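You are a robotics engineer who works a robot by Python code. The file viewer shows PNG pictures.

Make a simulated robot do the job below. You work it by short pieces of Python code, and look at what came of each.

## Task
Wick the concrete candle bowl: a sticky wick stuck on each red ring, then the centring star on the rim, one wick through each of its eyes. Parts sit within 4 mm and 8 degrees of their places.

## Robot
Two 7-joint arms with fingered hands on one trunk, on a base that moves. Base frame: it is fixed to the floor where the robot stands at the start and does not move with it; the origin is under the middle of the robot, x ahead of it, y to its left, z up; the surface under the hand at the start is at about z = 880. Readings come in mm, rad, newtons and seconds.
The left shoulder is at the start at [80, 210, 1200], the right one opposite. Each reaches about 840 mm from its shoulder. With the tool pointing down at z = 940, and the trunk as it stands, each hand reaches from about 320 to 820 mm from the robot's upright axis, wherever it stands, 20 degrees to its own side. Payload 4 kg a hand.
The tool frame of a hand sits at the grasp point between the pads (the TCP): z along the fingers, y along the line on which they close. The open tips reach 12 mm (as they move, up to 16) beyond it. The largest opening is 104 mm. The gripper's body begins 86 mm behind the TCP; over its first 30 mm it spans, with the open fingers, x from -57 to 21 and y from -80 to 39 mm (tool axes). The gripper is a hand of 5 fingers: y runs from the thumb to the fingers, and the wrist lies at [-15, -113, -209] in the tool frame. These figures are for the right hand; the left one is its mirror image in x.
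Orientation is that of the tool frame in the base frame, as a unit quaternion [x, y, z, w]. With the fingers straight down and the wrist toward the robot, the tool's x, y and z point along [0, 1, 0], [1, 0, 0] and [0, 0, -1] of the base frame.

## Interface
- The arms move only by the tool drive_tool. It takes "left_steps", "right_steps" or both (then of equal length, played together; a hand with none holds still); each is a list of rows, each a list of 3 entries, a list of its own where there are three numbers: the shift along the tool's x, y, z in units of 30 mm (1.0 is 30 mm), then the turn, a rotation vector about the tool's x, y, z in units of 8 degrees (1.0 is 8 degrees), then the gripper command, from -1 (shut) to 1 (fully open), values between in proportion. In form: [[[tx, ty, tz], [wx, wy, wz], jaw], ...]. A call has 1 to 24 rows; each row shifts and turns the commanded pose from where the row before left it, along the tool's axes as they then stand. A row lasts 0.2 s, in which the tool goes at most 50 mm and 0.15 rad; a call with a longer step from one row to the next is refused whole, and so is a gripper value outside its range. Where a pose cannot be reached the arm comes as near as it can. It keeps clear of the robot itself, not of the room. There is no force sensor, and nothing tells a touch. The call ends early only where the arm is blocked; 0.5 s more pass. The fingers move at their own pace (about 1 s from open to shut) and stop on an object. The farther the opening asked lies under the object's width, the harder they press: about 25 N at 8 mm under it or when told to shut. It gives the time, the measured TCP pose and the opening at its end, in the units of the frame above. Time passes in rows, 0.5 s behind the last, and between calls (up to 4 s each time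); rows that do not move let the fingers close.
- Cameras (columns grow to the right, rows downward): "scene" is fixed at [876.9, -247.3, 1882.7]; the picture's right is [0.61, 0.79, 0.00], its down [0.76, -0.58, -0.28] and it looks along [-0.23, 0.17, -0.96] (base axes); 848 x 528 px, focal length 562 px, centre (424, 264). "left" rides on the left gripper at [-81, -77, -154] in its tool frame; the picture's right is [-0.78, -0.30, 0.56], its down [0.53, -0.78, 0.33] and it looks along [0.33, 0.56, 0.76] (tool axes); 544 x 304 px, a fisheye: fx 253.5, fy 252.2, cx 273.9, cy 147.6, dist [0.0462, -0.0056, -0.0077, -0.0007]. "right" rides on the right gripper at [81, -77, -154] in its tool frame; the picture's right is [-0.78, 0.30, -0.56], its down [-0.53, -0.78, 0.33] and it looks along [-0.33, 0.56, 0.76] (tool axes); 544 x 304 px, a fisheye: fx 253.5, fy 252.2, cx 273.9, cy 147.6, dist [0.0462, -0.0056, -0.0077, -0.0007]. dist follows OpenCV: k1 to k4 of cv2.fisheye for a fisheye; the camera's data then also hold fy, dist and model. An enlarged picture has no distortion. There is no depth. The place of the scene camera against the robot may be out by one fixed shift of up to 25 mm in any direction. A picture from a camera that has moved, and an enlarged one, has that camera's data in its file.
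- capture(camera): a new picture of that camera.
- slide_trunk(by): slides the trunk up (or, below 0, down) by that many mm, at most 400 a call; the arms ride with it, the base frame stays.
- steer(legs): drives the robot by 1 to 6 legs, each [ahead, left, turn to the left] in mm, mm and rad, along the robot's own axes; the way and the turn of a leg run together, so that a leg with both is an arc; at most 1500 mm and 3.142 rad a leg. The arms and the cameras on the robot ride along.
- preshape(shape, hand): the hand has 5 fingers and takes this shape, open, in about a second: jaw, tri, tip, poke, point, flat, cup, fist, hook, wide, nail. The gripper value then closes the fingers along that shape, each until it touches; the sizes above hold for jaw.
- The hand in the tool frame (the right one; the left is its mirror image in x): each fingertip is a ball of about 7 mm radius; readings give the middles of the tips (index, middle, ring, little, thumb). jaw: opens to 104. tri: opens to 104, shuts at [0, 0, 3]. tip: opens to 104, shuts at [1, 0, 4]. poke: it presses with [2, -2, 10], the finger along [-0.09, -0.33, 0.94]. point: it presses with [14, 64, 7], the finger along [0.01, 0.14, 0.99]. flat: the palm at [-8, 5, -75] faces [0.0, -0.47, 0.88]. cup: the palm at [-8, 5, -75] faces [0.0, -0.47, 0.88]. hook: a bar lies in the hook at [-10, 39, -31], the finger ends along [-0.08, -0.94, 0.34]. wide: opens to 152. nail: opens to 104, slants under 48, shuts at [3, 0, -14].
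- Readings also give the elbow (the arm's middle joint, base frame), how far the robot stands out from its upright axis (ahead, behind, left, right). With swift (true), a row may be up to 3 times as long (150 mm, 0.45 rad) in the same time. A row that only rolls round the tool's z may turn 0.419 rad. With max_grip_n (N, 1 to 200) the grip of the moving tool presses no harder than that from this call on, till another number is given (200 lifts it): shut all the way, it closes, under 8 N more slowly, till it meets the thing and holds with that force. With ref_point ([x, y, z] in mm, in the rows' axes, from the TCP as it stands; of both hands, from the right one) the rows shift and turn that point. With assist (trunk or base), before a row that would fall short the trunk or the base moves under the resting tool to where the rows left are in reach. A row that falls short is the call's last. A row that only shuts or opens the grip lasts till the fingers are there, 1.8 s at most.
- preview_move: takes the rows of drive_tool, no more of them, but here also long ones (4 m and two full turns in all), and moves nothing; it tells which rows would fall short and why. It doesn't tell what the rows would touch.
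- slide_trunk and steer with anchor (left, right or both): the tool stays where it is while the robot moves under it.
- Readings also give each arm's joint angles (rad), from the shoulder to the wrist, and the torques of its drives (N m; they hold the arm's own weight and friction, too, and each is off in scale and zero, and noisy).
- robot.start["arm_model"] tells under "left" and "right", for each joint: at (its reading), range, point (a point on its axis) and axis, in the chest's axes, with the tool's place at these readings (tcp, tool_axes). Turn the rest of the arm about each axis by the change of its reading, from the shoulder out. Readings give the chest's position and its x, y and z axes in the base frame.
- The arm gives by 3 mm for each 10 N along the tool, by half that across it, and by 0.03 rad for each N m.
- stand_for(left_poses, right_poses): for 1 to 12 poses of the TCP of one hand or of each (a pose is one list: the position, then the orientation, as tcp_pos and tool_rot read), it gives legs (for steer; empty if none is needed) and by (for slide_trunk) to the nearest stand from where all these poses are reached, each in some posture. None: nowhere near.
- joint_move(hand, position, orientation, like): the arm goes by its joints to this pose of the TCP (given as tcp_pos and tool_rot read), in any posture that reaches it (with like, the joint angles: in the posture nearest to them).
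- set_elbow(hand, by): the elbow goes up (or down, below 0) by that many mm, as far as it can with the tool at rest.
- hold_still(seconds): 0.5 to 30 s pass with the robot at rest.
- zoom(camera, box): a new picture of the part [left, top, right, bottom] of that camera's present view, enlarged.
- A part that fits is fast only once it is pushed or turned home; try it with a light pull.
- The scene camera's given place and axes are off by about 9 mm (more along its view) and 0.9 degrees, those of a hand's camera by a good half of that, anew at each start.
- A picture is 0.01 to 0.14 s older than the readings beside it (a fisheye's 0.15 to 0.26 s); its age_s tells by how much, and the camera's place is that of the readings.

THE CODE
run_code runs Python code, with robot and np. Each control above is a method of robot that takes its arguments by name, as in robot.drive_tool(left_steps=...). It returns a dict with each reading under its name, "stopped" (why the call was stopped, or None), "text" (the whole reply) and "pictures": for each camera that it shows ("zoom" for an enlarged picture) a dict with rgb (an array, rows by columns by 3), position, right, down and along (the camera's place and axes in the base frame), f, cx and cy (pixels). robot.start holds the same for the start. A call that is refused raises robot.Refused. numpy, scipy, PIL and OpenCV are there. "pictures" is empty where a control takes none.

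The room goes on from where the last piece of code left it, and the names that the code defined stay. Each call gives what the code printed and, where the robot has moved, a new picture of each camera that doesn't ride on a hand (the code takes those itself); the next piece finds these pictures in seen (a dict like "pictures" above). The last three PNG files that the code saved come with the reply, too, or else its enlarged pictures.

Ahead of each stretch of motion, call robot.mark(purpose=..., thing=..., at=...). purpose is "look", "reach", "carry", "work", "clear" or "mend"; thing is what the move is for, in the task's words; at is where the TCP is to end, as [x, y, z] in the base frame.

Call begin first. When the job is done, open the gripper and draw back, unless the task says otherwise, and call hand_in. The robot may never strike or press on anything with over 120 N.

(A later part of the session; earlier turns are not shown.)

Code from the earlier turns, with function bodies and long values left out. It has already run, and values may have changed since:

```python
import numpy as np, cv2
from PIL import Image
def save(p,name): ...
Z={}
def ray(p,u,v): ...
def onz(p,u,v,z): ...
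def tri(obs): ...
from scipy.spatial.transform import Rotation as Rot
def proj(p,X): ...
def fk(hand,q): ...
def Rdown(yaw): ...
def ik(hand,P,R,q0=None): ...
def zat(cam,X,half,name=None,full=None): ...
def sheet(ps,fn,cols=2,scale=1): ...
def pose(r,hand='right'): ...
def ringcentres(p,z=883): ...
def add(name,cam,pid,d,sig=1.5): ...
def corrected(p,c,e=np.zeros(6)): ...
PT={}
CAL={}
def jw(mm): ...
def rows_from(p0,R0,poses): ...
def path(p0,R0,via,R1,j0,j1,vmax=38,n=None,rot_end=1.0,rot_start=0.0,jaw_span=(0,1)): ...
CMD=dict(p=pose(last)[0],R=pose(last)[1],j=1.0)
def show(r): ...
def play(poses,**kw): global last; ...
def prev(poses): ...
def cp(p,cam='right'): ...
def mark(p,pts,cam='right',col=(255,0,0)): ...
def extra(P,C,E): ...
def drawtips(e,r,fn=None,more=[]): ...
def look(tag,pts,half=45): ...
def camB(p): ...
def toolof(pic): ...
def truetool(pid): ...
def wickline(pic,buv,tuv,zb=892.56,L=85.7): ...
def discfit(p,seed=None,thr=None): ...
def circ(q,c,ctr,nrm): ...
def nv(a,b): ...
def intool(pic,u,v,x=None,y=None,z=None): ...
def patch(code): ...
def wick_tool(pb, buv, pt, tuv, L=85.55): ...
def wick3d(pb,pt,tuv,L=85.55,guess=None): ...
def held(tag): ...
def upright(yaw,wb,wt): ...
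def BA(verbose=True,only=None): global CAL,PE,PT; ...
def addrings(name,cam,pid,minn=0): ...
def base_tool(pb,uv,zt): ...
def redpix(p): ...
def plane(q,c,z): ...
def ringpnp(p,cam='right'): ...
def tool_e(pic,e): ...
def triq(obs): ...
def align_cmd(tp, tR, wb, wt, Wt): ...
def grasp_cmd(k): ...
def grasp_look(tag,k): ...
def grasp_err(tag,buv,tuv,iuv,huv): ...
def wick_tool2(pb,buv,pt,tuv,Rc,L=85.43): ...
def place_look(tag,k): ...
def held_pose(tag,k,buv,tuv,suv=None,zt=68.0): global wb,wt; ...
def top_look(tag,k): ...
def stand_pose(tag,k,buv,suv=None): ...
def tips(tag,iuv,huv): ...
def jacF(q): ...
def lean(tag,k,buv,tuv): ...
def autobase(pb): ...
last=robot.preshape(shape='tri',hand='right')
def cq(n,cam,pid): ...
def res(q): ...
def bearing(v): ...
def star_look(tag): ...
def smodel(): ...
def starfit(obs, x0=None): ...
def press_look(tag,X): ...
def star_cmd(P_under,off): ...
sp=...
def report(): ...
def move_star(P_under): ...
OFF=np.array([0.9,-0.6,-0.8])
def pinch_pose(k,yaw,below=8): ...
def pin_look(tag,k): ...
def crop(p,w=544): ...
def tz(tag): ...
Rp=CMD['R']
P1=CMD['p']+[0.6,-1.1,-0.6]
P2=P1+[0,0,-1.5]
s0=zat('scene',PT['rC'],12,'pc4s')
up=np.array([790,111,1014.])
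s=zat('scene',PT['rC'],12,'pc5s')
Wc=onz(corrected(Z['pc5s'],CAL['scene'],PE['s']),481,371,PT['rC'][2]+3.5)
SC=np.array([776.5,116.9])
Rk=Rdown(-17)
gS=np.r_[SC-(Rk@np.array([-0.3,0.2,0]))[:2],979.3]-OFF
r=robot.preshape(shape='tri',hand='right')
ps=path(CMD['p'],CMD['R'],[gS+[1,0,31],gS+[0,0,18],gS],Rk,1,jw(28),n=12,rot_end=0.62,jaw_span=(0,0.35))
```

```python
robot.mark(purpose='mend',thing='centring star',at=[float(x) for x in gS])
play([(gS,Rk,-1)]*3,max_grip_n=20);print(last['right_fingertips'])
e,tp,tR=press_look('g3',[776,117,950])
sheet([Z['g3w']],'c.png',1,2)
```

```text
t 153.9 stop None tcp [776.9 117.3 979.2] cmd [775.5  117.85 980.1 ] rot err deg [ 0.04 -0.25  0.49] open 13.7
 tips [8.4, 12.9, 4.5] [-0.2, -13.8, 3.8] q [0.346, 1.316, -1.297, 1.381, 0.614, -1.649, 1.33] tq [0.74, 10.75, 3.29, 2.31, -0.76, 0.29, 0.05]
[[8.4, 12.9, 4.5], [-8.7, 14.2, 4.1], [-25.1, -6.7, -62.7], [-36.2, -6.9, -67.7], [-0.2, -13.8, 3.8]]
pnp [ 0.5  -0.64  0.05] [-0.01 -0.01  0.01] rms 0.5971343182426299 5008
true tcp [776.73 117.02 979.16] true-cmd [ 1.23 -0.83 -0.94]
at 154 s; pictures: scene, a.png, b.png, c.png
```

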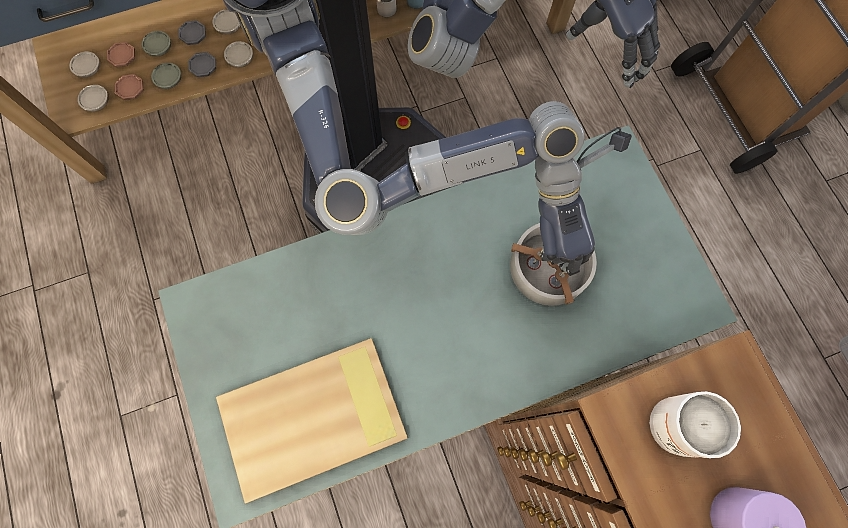

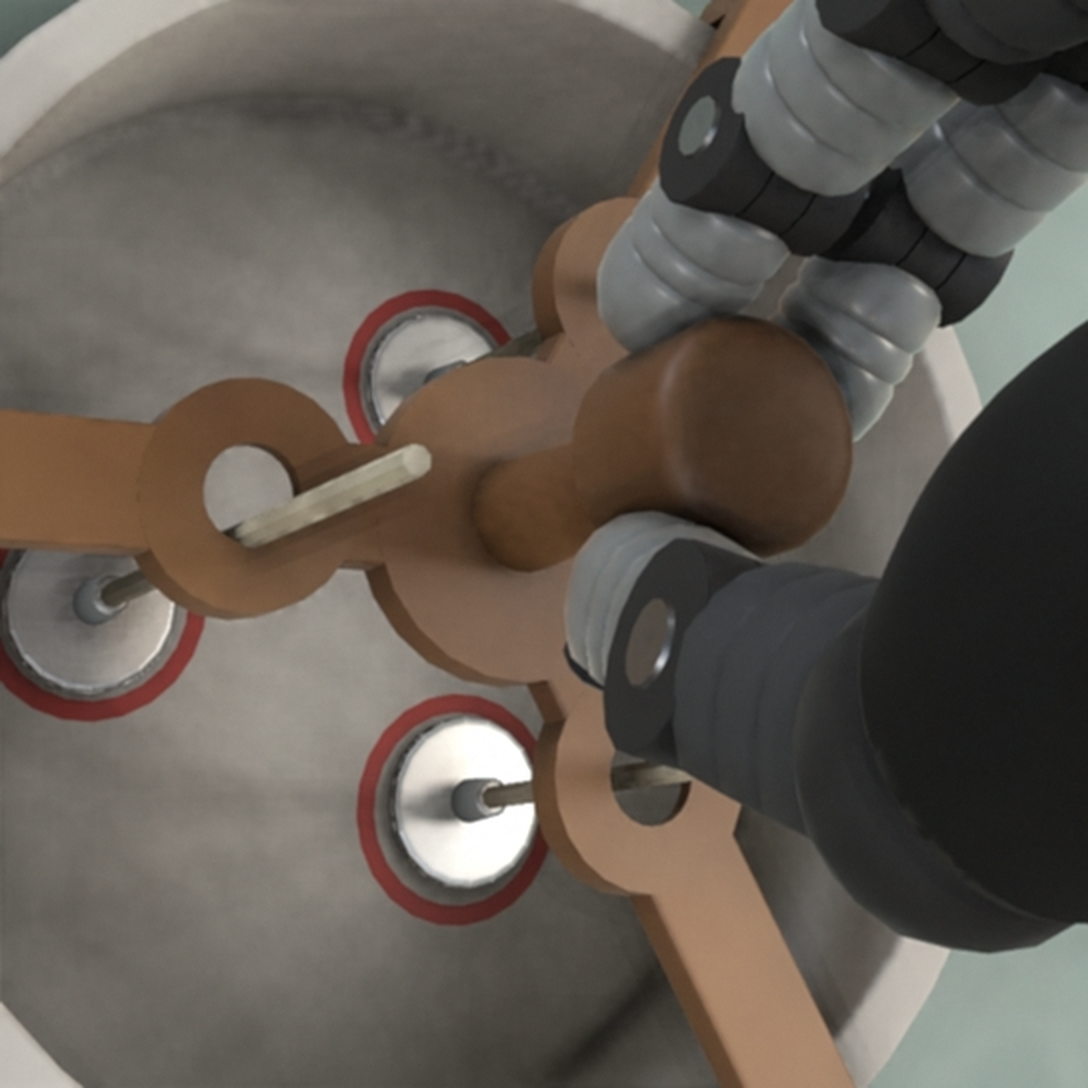

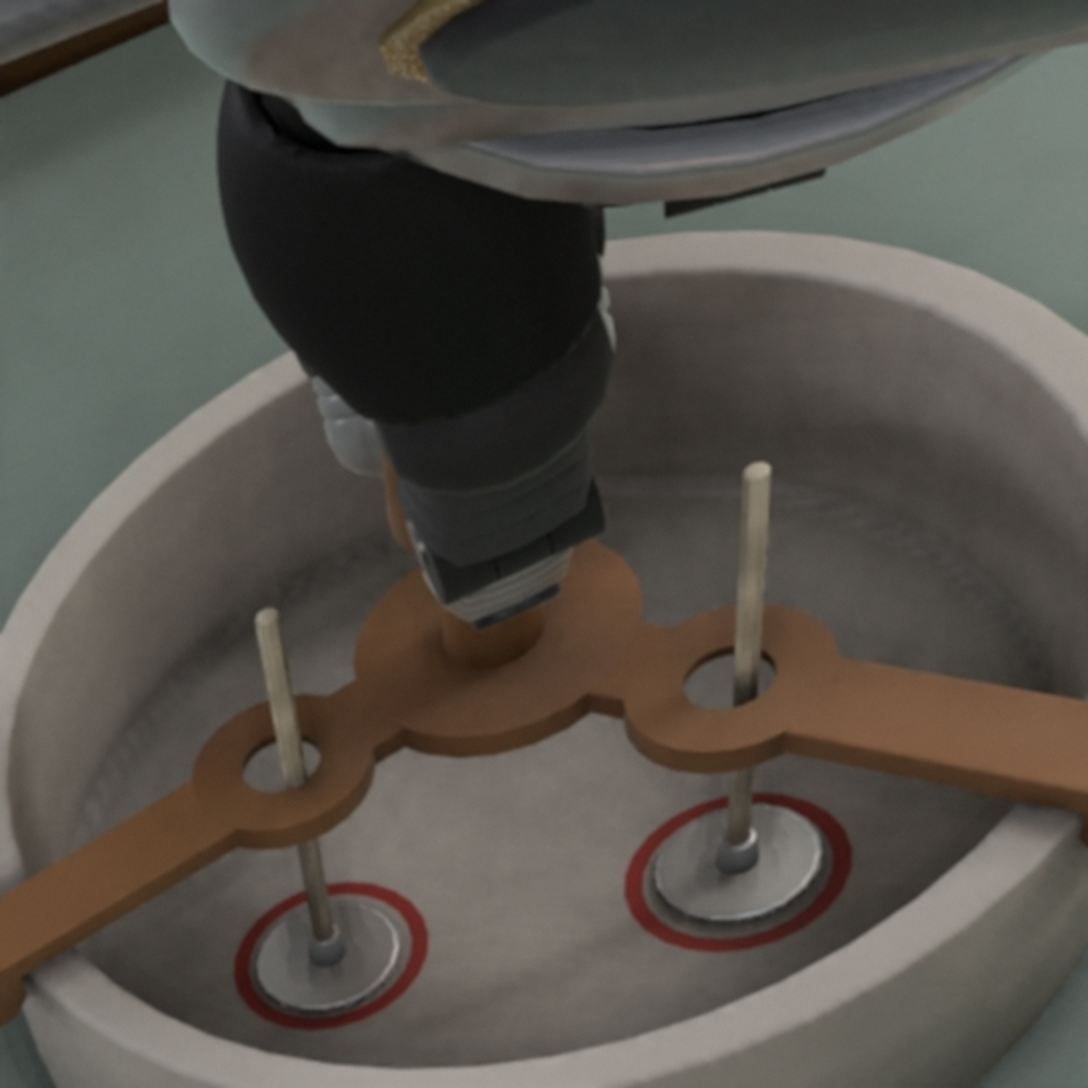

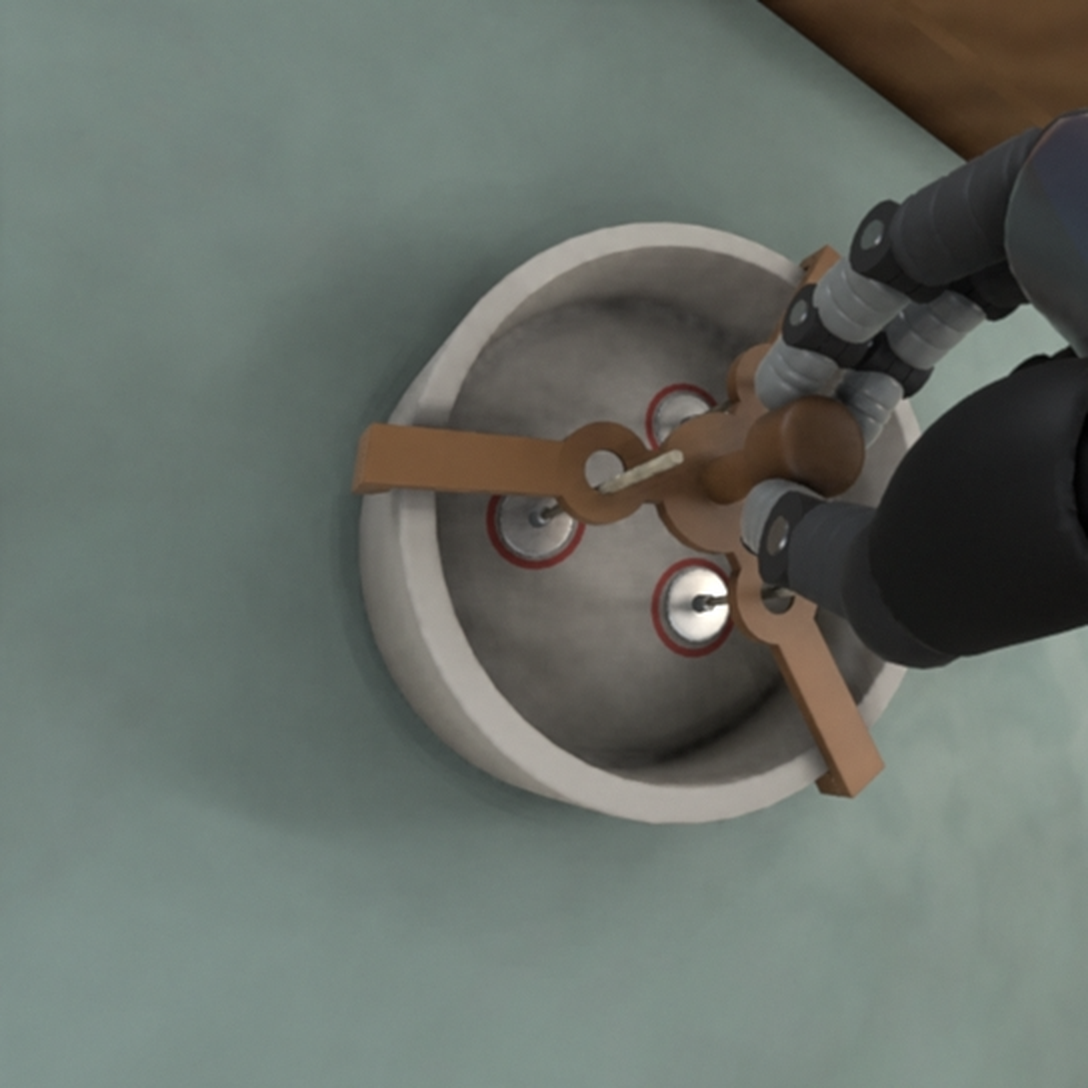

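```python
Rk2=Rdown(-17+3.3);g2=gS+Rk@np.array([-0.6,-0.9,0])
robot.mark(purpose='mend',thing='centring star',at=[float(x) for x in g2+[0,0,16]])
play([(gS+(g2-gS)*.5+[0,0,2],Rdown(-15.3),-1),(g2+[0,0,6],Rk2,-1),(g2+[0,0,12],Rk2,-1),(g2+[0,0,16],Rk2,-1),(g2+[0,0,16],Rk2,-1),(g2+[0,0,16],Rk2,-1)],max_grip_n=20)
e,tp,tR=press_look('g4',[776,117,950])
s=zat('scene',[776,117,945],50,'s_g4');sheet([s],'c.png',1,1.5)
```

```text
t 155.2 stop None tcp [774.5 117.8 996.2] cmd [774.46 117.53 996.1 ] rot err deg [ 0.07 -0.09  0.21] open 13.7
 tips [8.4, 12.9, 4.5] [-0.2, -13.8, 3.8] q [0.365, 1.363, -1.286, 1.403, 0.672, -1.648, 1.278] tq [0.25, 10.73, 3.02, 1.81, -0.85, 0.45, 0.1]
pnp [-0.04 -0.07 -1.12] [ 0.   -0.    0.02] rms 0.5920623570974755 4496
true tcp [775.33 116.92 995.54] true-cmd [ 0.87 -0.61 -0.56]
at 155 s; pictures: scene, a.png, b.png, c.png
```

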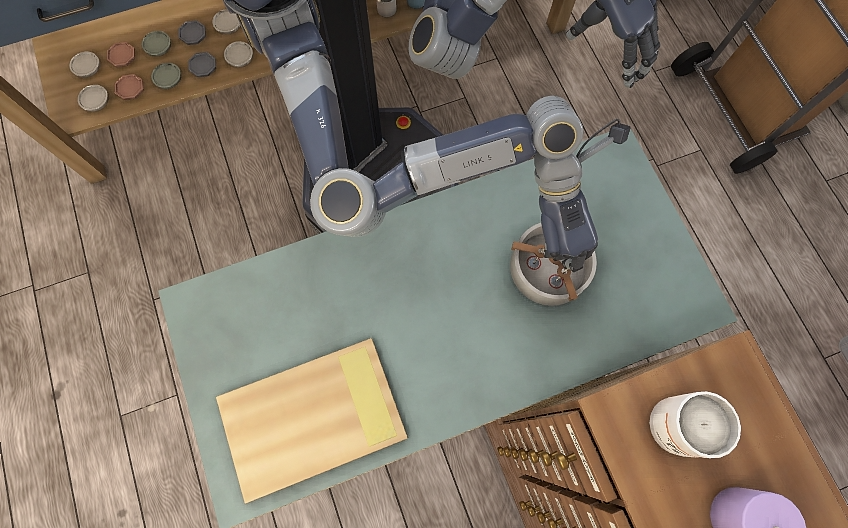

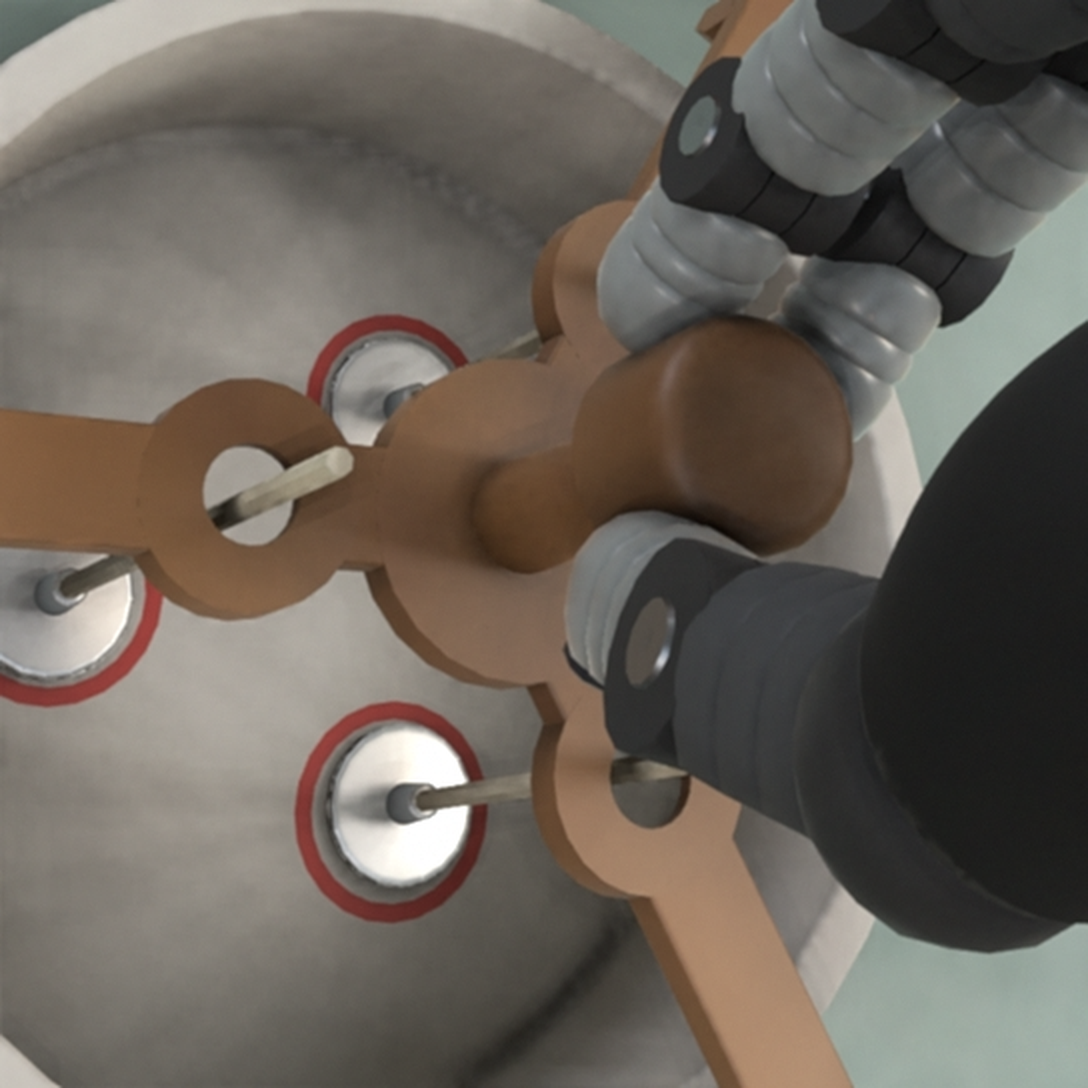

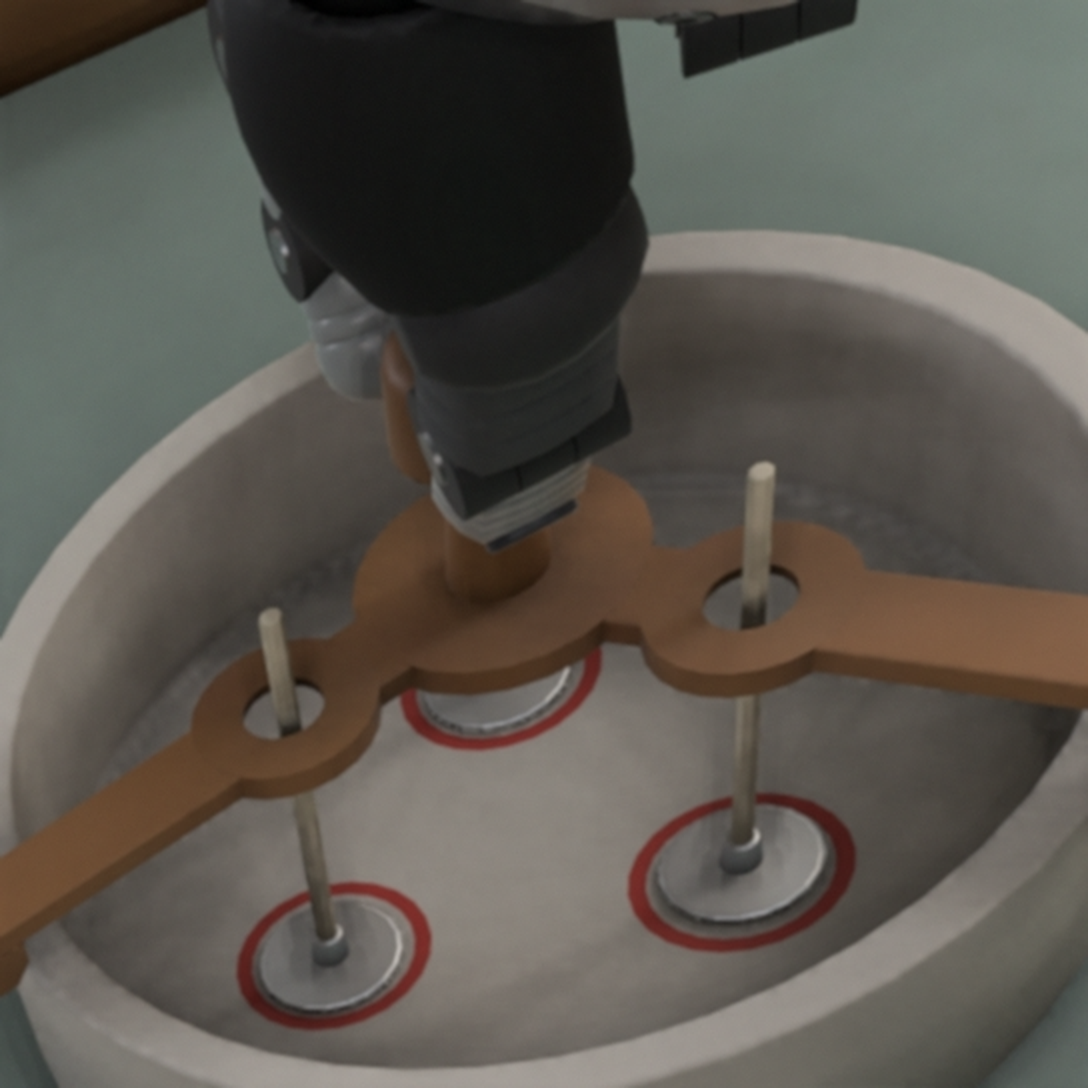

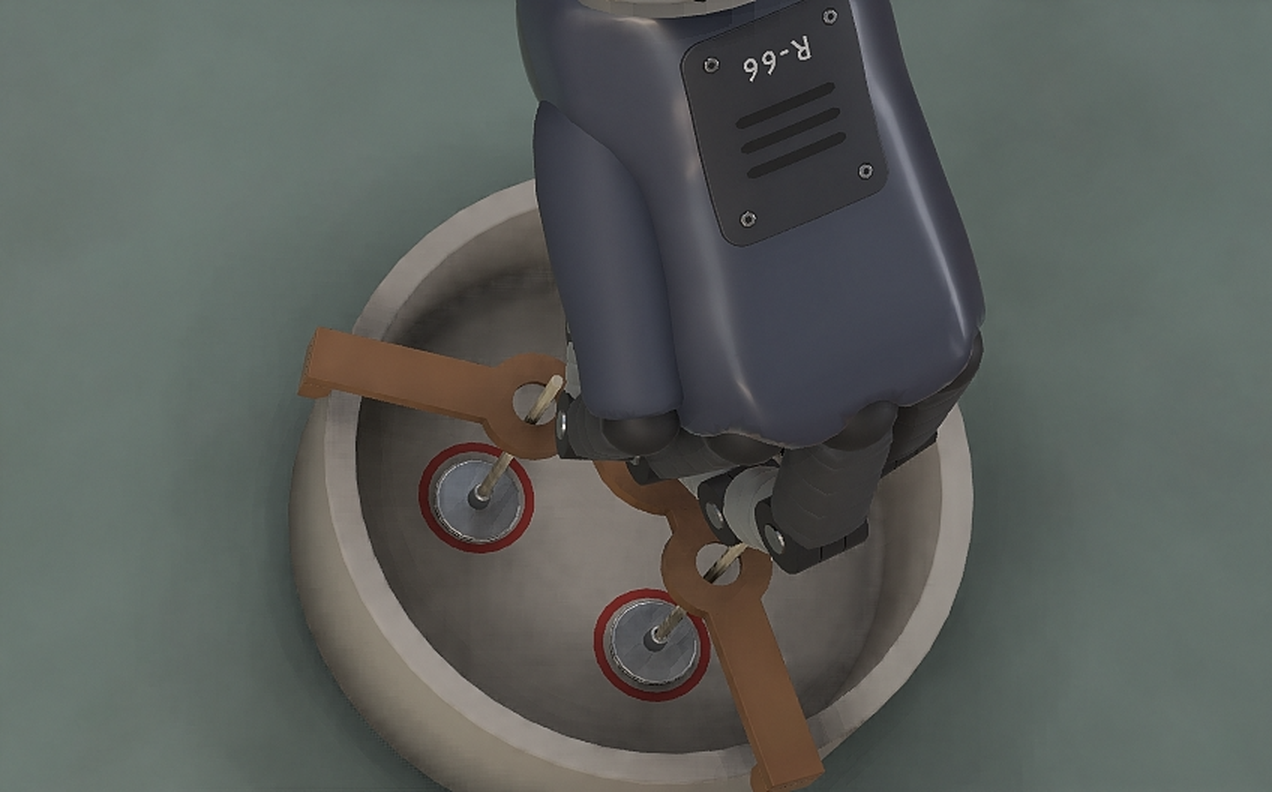

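```python
REF=dict(p=CMD['p'].copy(),R=CMD['R'].copy())
p0=CMD['p'].copy();TS=np.array([752,-60,933.5])
via=[p0+[0.7,0,18],p0+[0.7,0,36],p0+[0,-6,52],[768,60,1052],[758,-10,1048],[753,-50,1020],TS+[0,0,45],TS+[0,0,10]]
ps=path(p0,Rk2,via,Rk2,-1,-1,vmax=32)
ps+=[(TS+[0,0,5],Rk2,-1),(TS+[0,0,2],Rk2,-1),(TS,Rk2,-1),(TS,Rk2,-1),(TS,Rk2,-1)]
for P,_,_ in ps: print(P,'feet',round(P[2]-54.5,1))
pv=prev(ps)
```

```text
[ 774.76  117.53 1001.47] feet 947.0
[ 775.16  117.53 1016.34] feet 961.8
[ 774.98  115.99 1040.55] feet 986.1
[ 771.85   90.18 1051.03] feet 996.5
[ 767.94   59.55 1052.  ] feet 997.5
[ 763.59   28.97 1051.22] feet 996.7
[ 759.15   -1.52 1048.95] feet 994.4
[ 755.38  -30.34 1039.74] feet 985.2
[ 752.88  -51.13 1017.61] feet 963.1
[752.06 -59.34 988.11] feet 933.6
[752.   -60.   963.75] feet 909.3
[752.   -60.   948.88] feet 894.4
[752.  -60.  943.5] feet 889.0
[752.  -60.  938.5] feet 884.0
[752.  -60.  935.5] feet 881.0
[752.  -60.  933.5] feet 879.0
[752.  -60.  933.5] feet 879.0
[752.  -60.  933.5] feet 879.0
18 every row is in reach
right fingertips at the last pose, as now bent (base frame): [[768.0, -55.0, 929.0], [765.0, -73.0, 929.0], [742.0, -84.0, 998.0], [740.0, -95.0, 1003.0], [740.0, -57.0, 930.0]]
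at 155 s; pictures: scene
```

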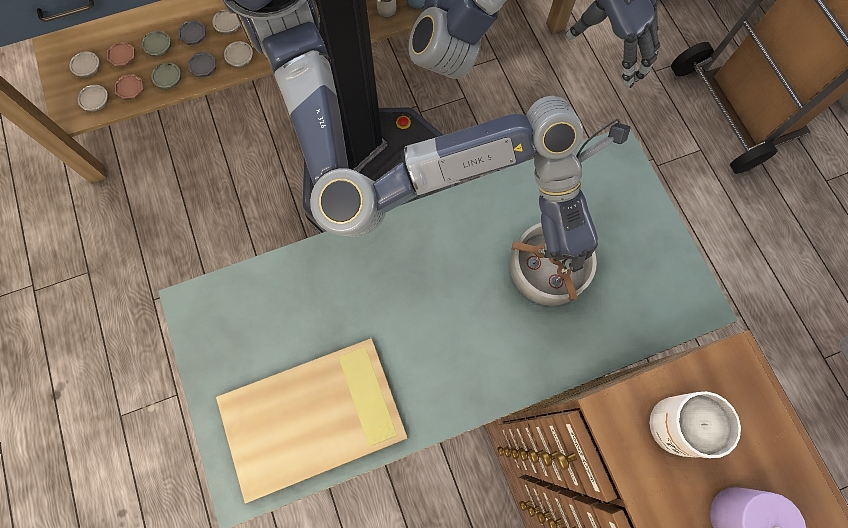

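```python
pts=[(774.9,117.5,1002),(775.2,117.5,1014),(775.2,117.5,1029),(775.2,117.3,1042),(774.5,110,1050),(772,88,1052),(768,58,1052),(763.5,27,1051),(759,-3,1048),(755.4,-30,1038),(752.9,-50,1016),(752,-59,988),(752,-60,963),(752,-60,947),(752,-60,939),(752,-60,935.5),(752,-60,933.5),(752,-60,933.5),(752,-60,933.5),(752,-60,933.5)]
ps=[(np.array(p,float),Rk2,-1) for p in pts]
robot.mark(purpose='mend',thing='centring star',at=[752.,-60.,933.5])
play(ps,max_grip_n=20)
F=robot.capture(camera='right')['pictures']['right'];p,R=toolof(F)
a=zat('right',p+R@np.array([1,0,28.]),60,'t1s',F);b=zat('right',p+R@np.array([20,-15,40.]),118,'t1w',F)
sheet([b],'a.png',1,2)
l=zat('left',[752,-60,890],36,'t1L');sheet([l],'b.png',1,2)
s=zat('scene',[776,117,915],42,'t1sc');sheet([s],'c.png',1,1.5)
```

```text
t 159.3 stop None tcp [753.6 -59.4 932.9] cmd [752.  -60.  933.5] rot err deg [ 0.07 -0.09  0.21] open 13.8
 tips [9.2, 13.0, 2.9] [-0.2, -13.8, 3.8] q [0.953, 1.138, -1.381, 1.691, 0.595, -1.452, 1.025] tq [0.57, 8.76, 2.97, 2.53, -0.66, 0.51, 0.07]
at 159 s; pictures: scene, a.png, b.png, c.png
```

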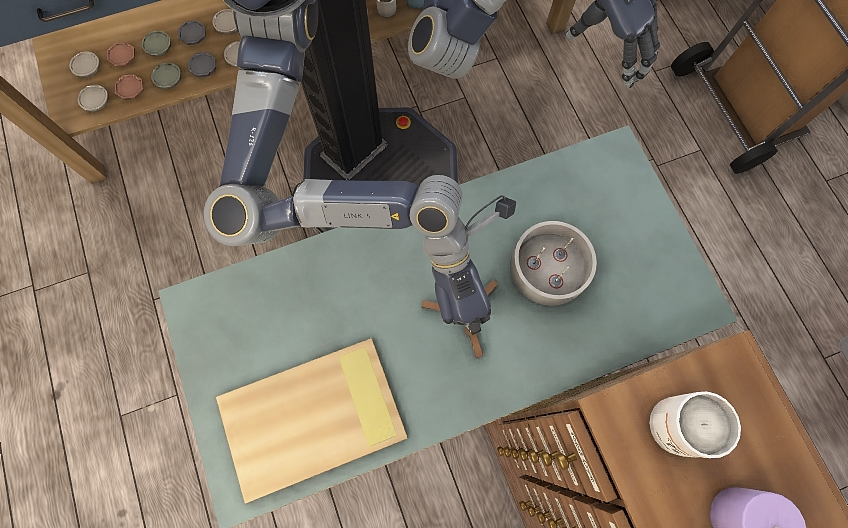

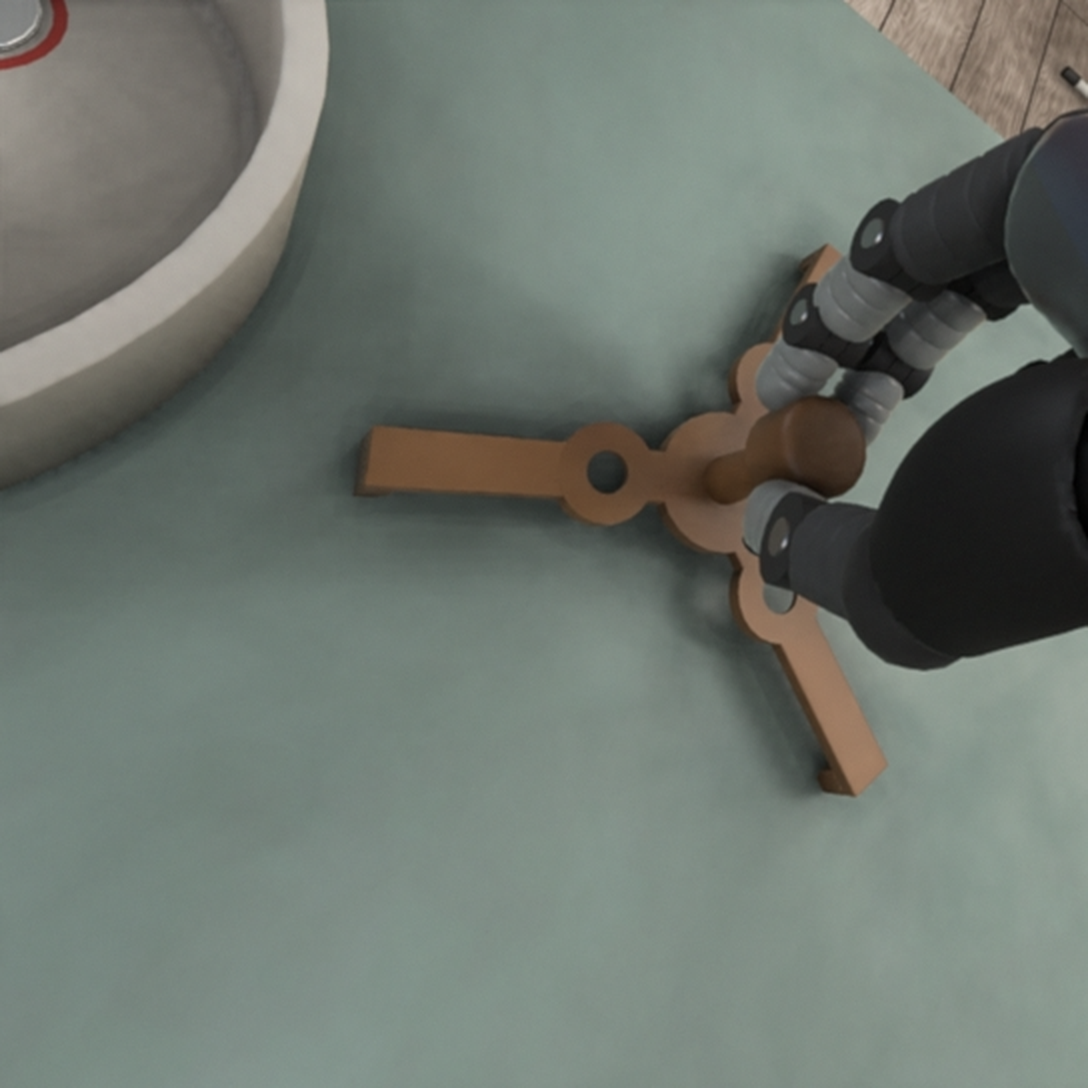

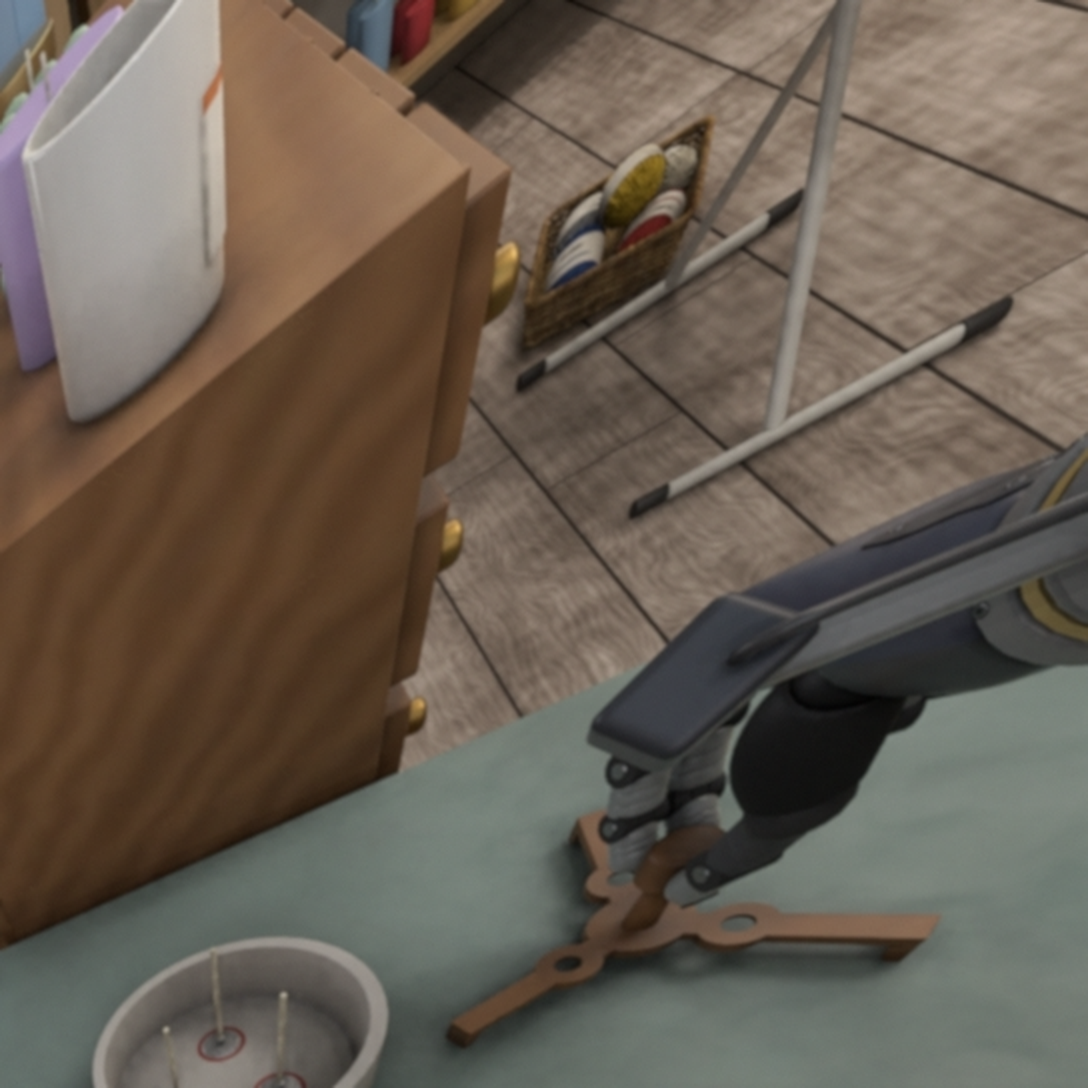

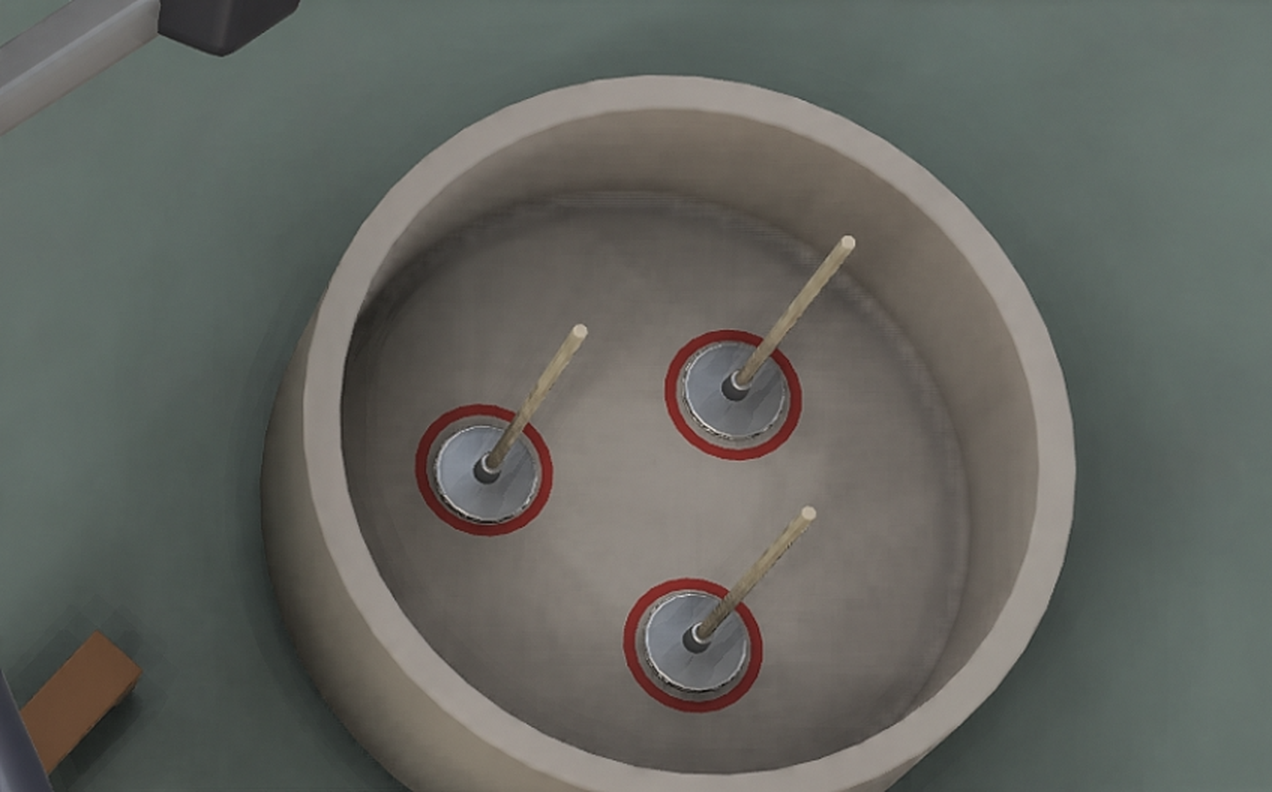

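```python
qs=corrected(Z['t1sc'],CAL['scene'],PE['s'])
for k,uv in (('A',(580.5,330)),('B',(849,241.5)),('C',(809,512.5))):
    print(k,onz(qs,uv[0]/1.5,uv[1]/1.5,978.8),PT['w'+k])
TSg=CMD['p'].copy()
up=np.array([748,-35,1005.])
robot.mark(purpose='clear',thing='centring star',at=[float(x) for x in up])
ps=[(TSg+[0,0,0.5],Rk2,jw(28)),(TSg+[0,0,0.5],Rk2,jw(28))]+path(TSg+[0,0,0.5],Rk2,[TSg+[0,0,28],up],Rdown(-2),jw(28),jw(28),n=5,rot_start=.35)
play(ps)
robot.mark(purpose='reach',thing='wick',at=[750.,75.,1002.])
last=robot.preshape(shape='point',hand='right');CMD['j']=1.0
print(last['text'][:300]);print(last['right_fingertips'],last['right_opening'])
F=robot.capture(camera='right')['pictures']['right'];p,R=toolof(F)
a=zat('right',p+R@np.array([14,63,0.]),22,'ptf',F);sheet([a],'a.png',1,2)
Image.fromarray(F['rgb']).resize((1088,608),Image.LANCZOS).save('b.png')
```

```text
A [754.24  96.53 978.8 ] [754.43  96.64 979.09]
B [770.1  146.22 978.8 ] [770.05 146.09 978.78]
C [804.27 107.05 978.8 ] [804.71 107.09 978.7 ]
t 162.2 stop None tcp [ 749.2  -35.8 1004.3] cmd [ 748.  -35. 1005.] rot err deg [ 0.16 -0.    0.06] open 27.4
 tips [7.8, 21.0, 3.1] [-0.5, -21.3, 3.4] q [0.909, 1.267, -1.239, 1.723, 0.801, -1.508, 0.84] tq [0.78, 8.87, 3.09, 1.89, -0.73, 0.82, 0.15]
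time_s: 163.8
left_tcp_pos: [590.4, 307.2, 1139.4]
left_tool_rot: [0.645, 0.764, -0.001, -0.001]
left_opening: 103.4
left_shape: jaw
left_fingertips: [[-6.3, 58.1, 3.2], [10.9, 58.6, 4.1], [27.9, 60.3, -0.6], [42.7, 57.7, -19.4], [-0.2, -59.3, 1.5]]
left_joint angles: [-0.918, 1.299, 0.642, 1.918, -
[[12.6, 60.6, 1.8], [-9.8, -7.6, -51.7], [-25.0, -10.7, -58.9], [-36.5, -10.1, -61.1], [17.9, 33.0, -28.1]] 0.3
at 164 s; pictures: scene, a.png, b.png
```

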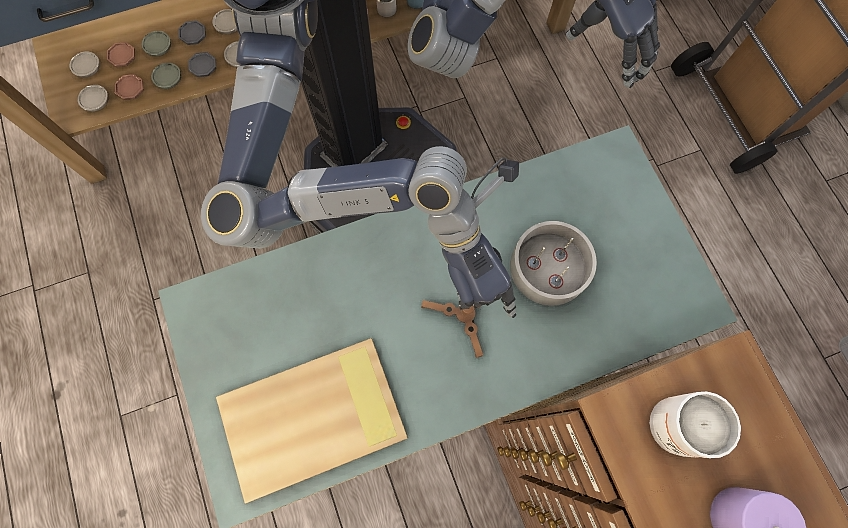

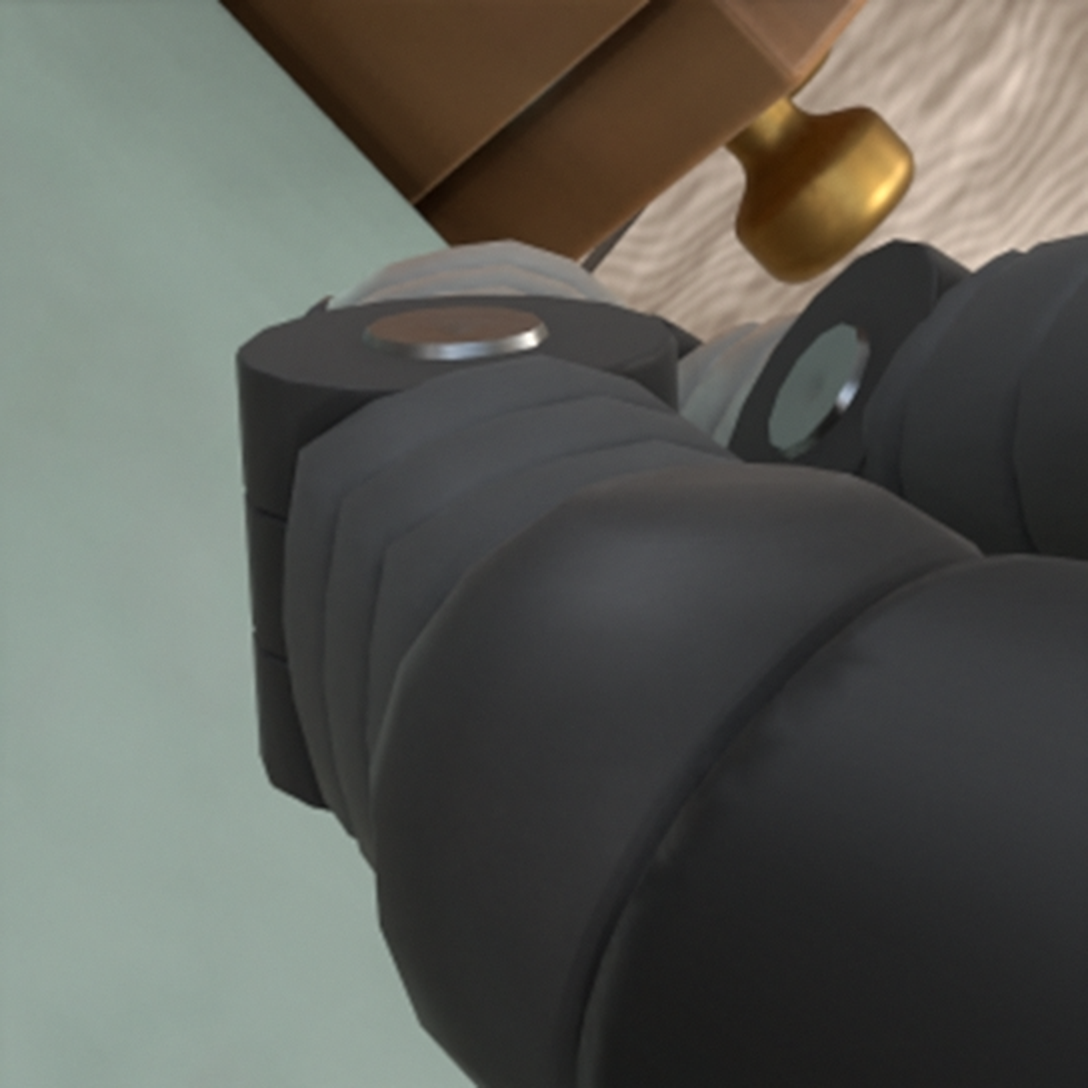

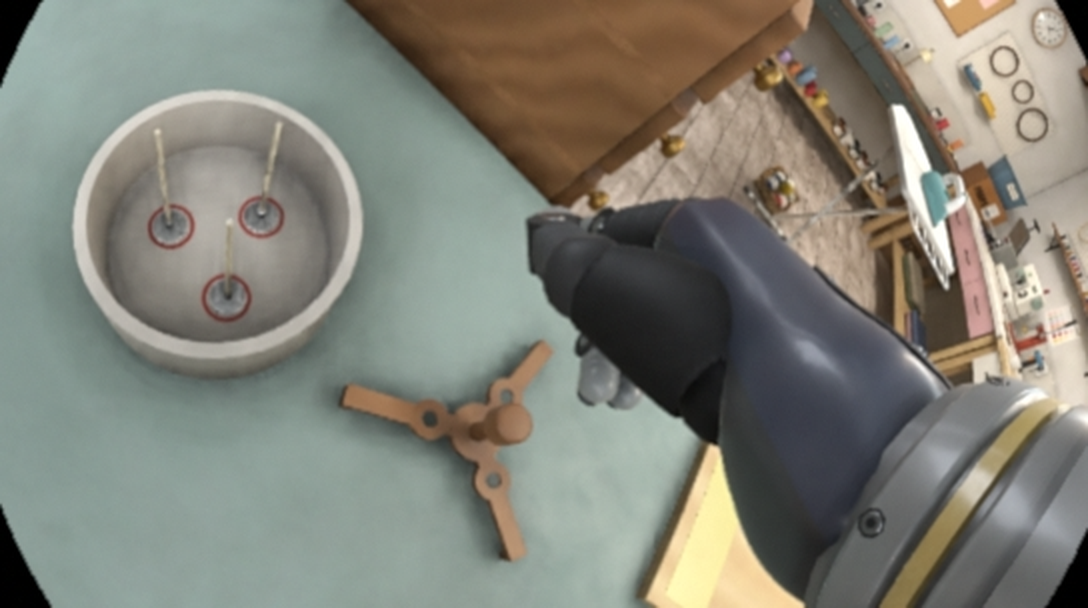

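```python
PT['wC']=np.array([804.35,107.08,978.8]);PT['wA']=np.array([754.33,96.6,978.8]);PT['wB']=np.array([770.08,146.15,978.8])
TIP=np.array([13.2,61.8,1.0])
Rpt=Rdown(5)@Rot.from_euler('x',5,degrees=True).as_matrix()
print('finger dir',Rpt@np.array([0.01,0.14,0.99]))
def poke_cmd(k,gap,off=OFF): return PT['w'+k]+[0,0,7+gap]-Rpt@TIP-off
h=poke_cmd('C',4);print(h)
ps=path(CMD['p'],CMD['R'],[h+[0,-30,12],h+[0,-4,7],h],Rpt,1,1,vmax=32,rot_end=.7)
for P,R_,j in ps: print(P,P+R_@TIP-[0,0,7])
pv=prev(ps)
def poke_look(tag,k):
    F=robot.capture(camera='right')['pictures']['right']
    c=zat('right',[775,117,895],62,tag+'bowl',F);e=ringpnp(c);tp,tR=tool_e(F,e)
    tipc=tp+tR@np.array(last['right_fingertips'][0])
    print('true-cmd',tp-CMD['p'],'tip centre - top',tipc-PT['w'+k])
    l=zat('left',PT['w'+k]+[0,0,2],12,tag+'L');lb=zat('left',PT['r'+k]+[0,0,40],30,tag+'Lb');s=zat('scene',PT['w'+k]-[0,0,35],19,tag+'s')
    sheet([l,lb],'a.png',2,1.5);sheet([s],'b.png',1,1.5);sheet([c],'c.png',1,1.5)
    return e,tp,tR
if 'every row' in pv['text']:
    robot.mark(purpose='reach',thing='wick',at=[float(x) for x in h])
    play(ps+[ps[-1]]*3);print(last['right_fingertips'])
    e,tp,tR=poke_look('k0','C')
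```

```text
finger dir [ 0.05  0.01 -1.  ]
[743.36  89.17 996.98]
[ 747.17  -25.07 1006.12] [809.22 -13.2  997.52]
[ 745.29    1.06 1008.03] [806.82  15.13 997.86]
[ 743.9    29.38 1008.85] [804.74  45.78 996.99]
[ 743.36   57.74 1008.98] [803.45  76.25 995.6 ]
[ 743.36   83.52 1004.8 ] [803.45 102.03 991.41]
[743.36  89.17 996.98] [803.45 107.68 983.6 ]
6 every row is in reach
right fingertips at the last pose, as now bent (base frame): [[802.0, 107.0, 989.0], [741.0, 78.0, 1049.0], [741.0, 63.0, 1056.0], [742.0, 51.0, 1058.0], [777.0, 109.0, 1021.0]]
t 166.1 stop None tcp [743.1  88.6 996.7] cmd [743.36  89.17 996.98] rot err deg [-0.16 -0.22  0.44] open 0.3
 tips [12.3, 58.8, 2.8] [17.9, 31.1, -27.0] q [0.562, 1.323, -1.251, 1.566, 0.841, -1.552, 0.929] tq [0.79, 10.03, 3.22, 1.97, -0.57, 0.62, 0.04]
[[12.3, 58.8, 2.8], [-10.2, -7.1, -57.7], [-25.0, -9.9, -61.7], [-36.4, -10.2, -67.4], [17.9, 31.1, -27.0]]
pnp [1.12 0.38 0.31] [-0.01 -0.01  0.06] rms 0.5919137959090722 5515
true-cmd [ 0.04 -1.09 -0.15] tip centre - top [-4.   -1.34 10.21]
at 166 s; pictures: scene, a.png, b.png, c.png
```

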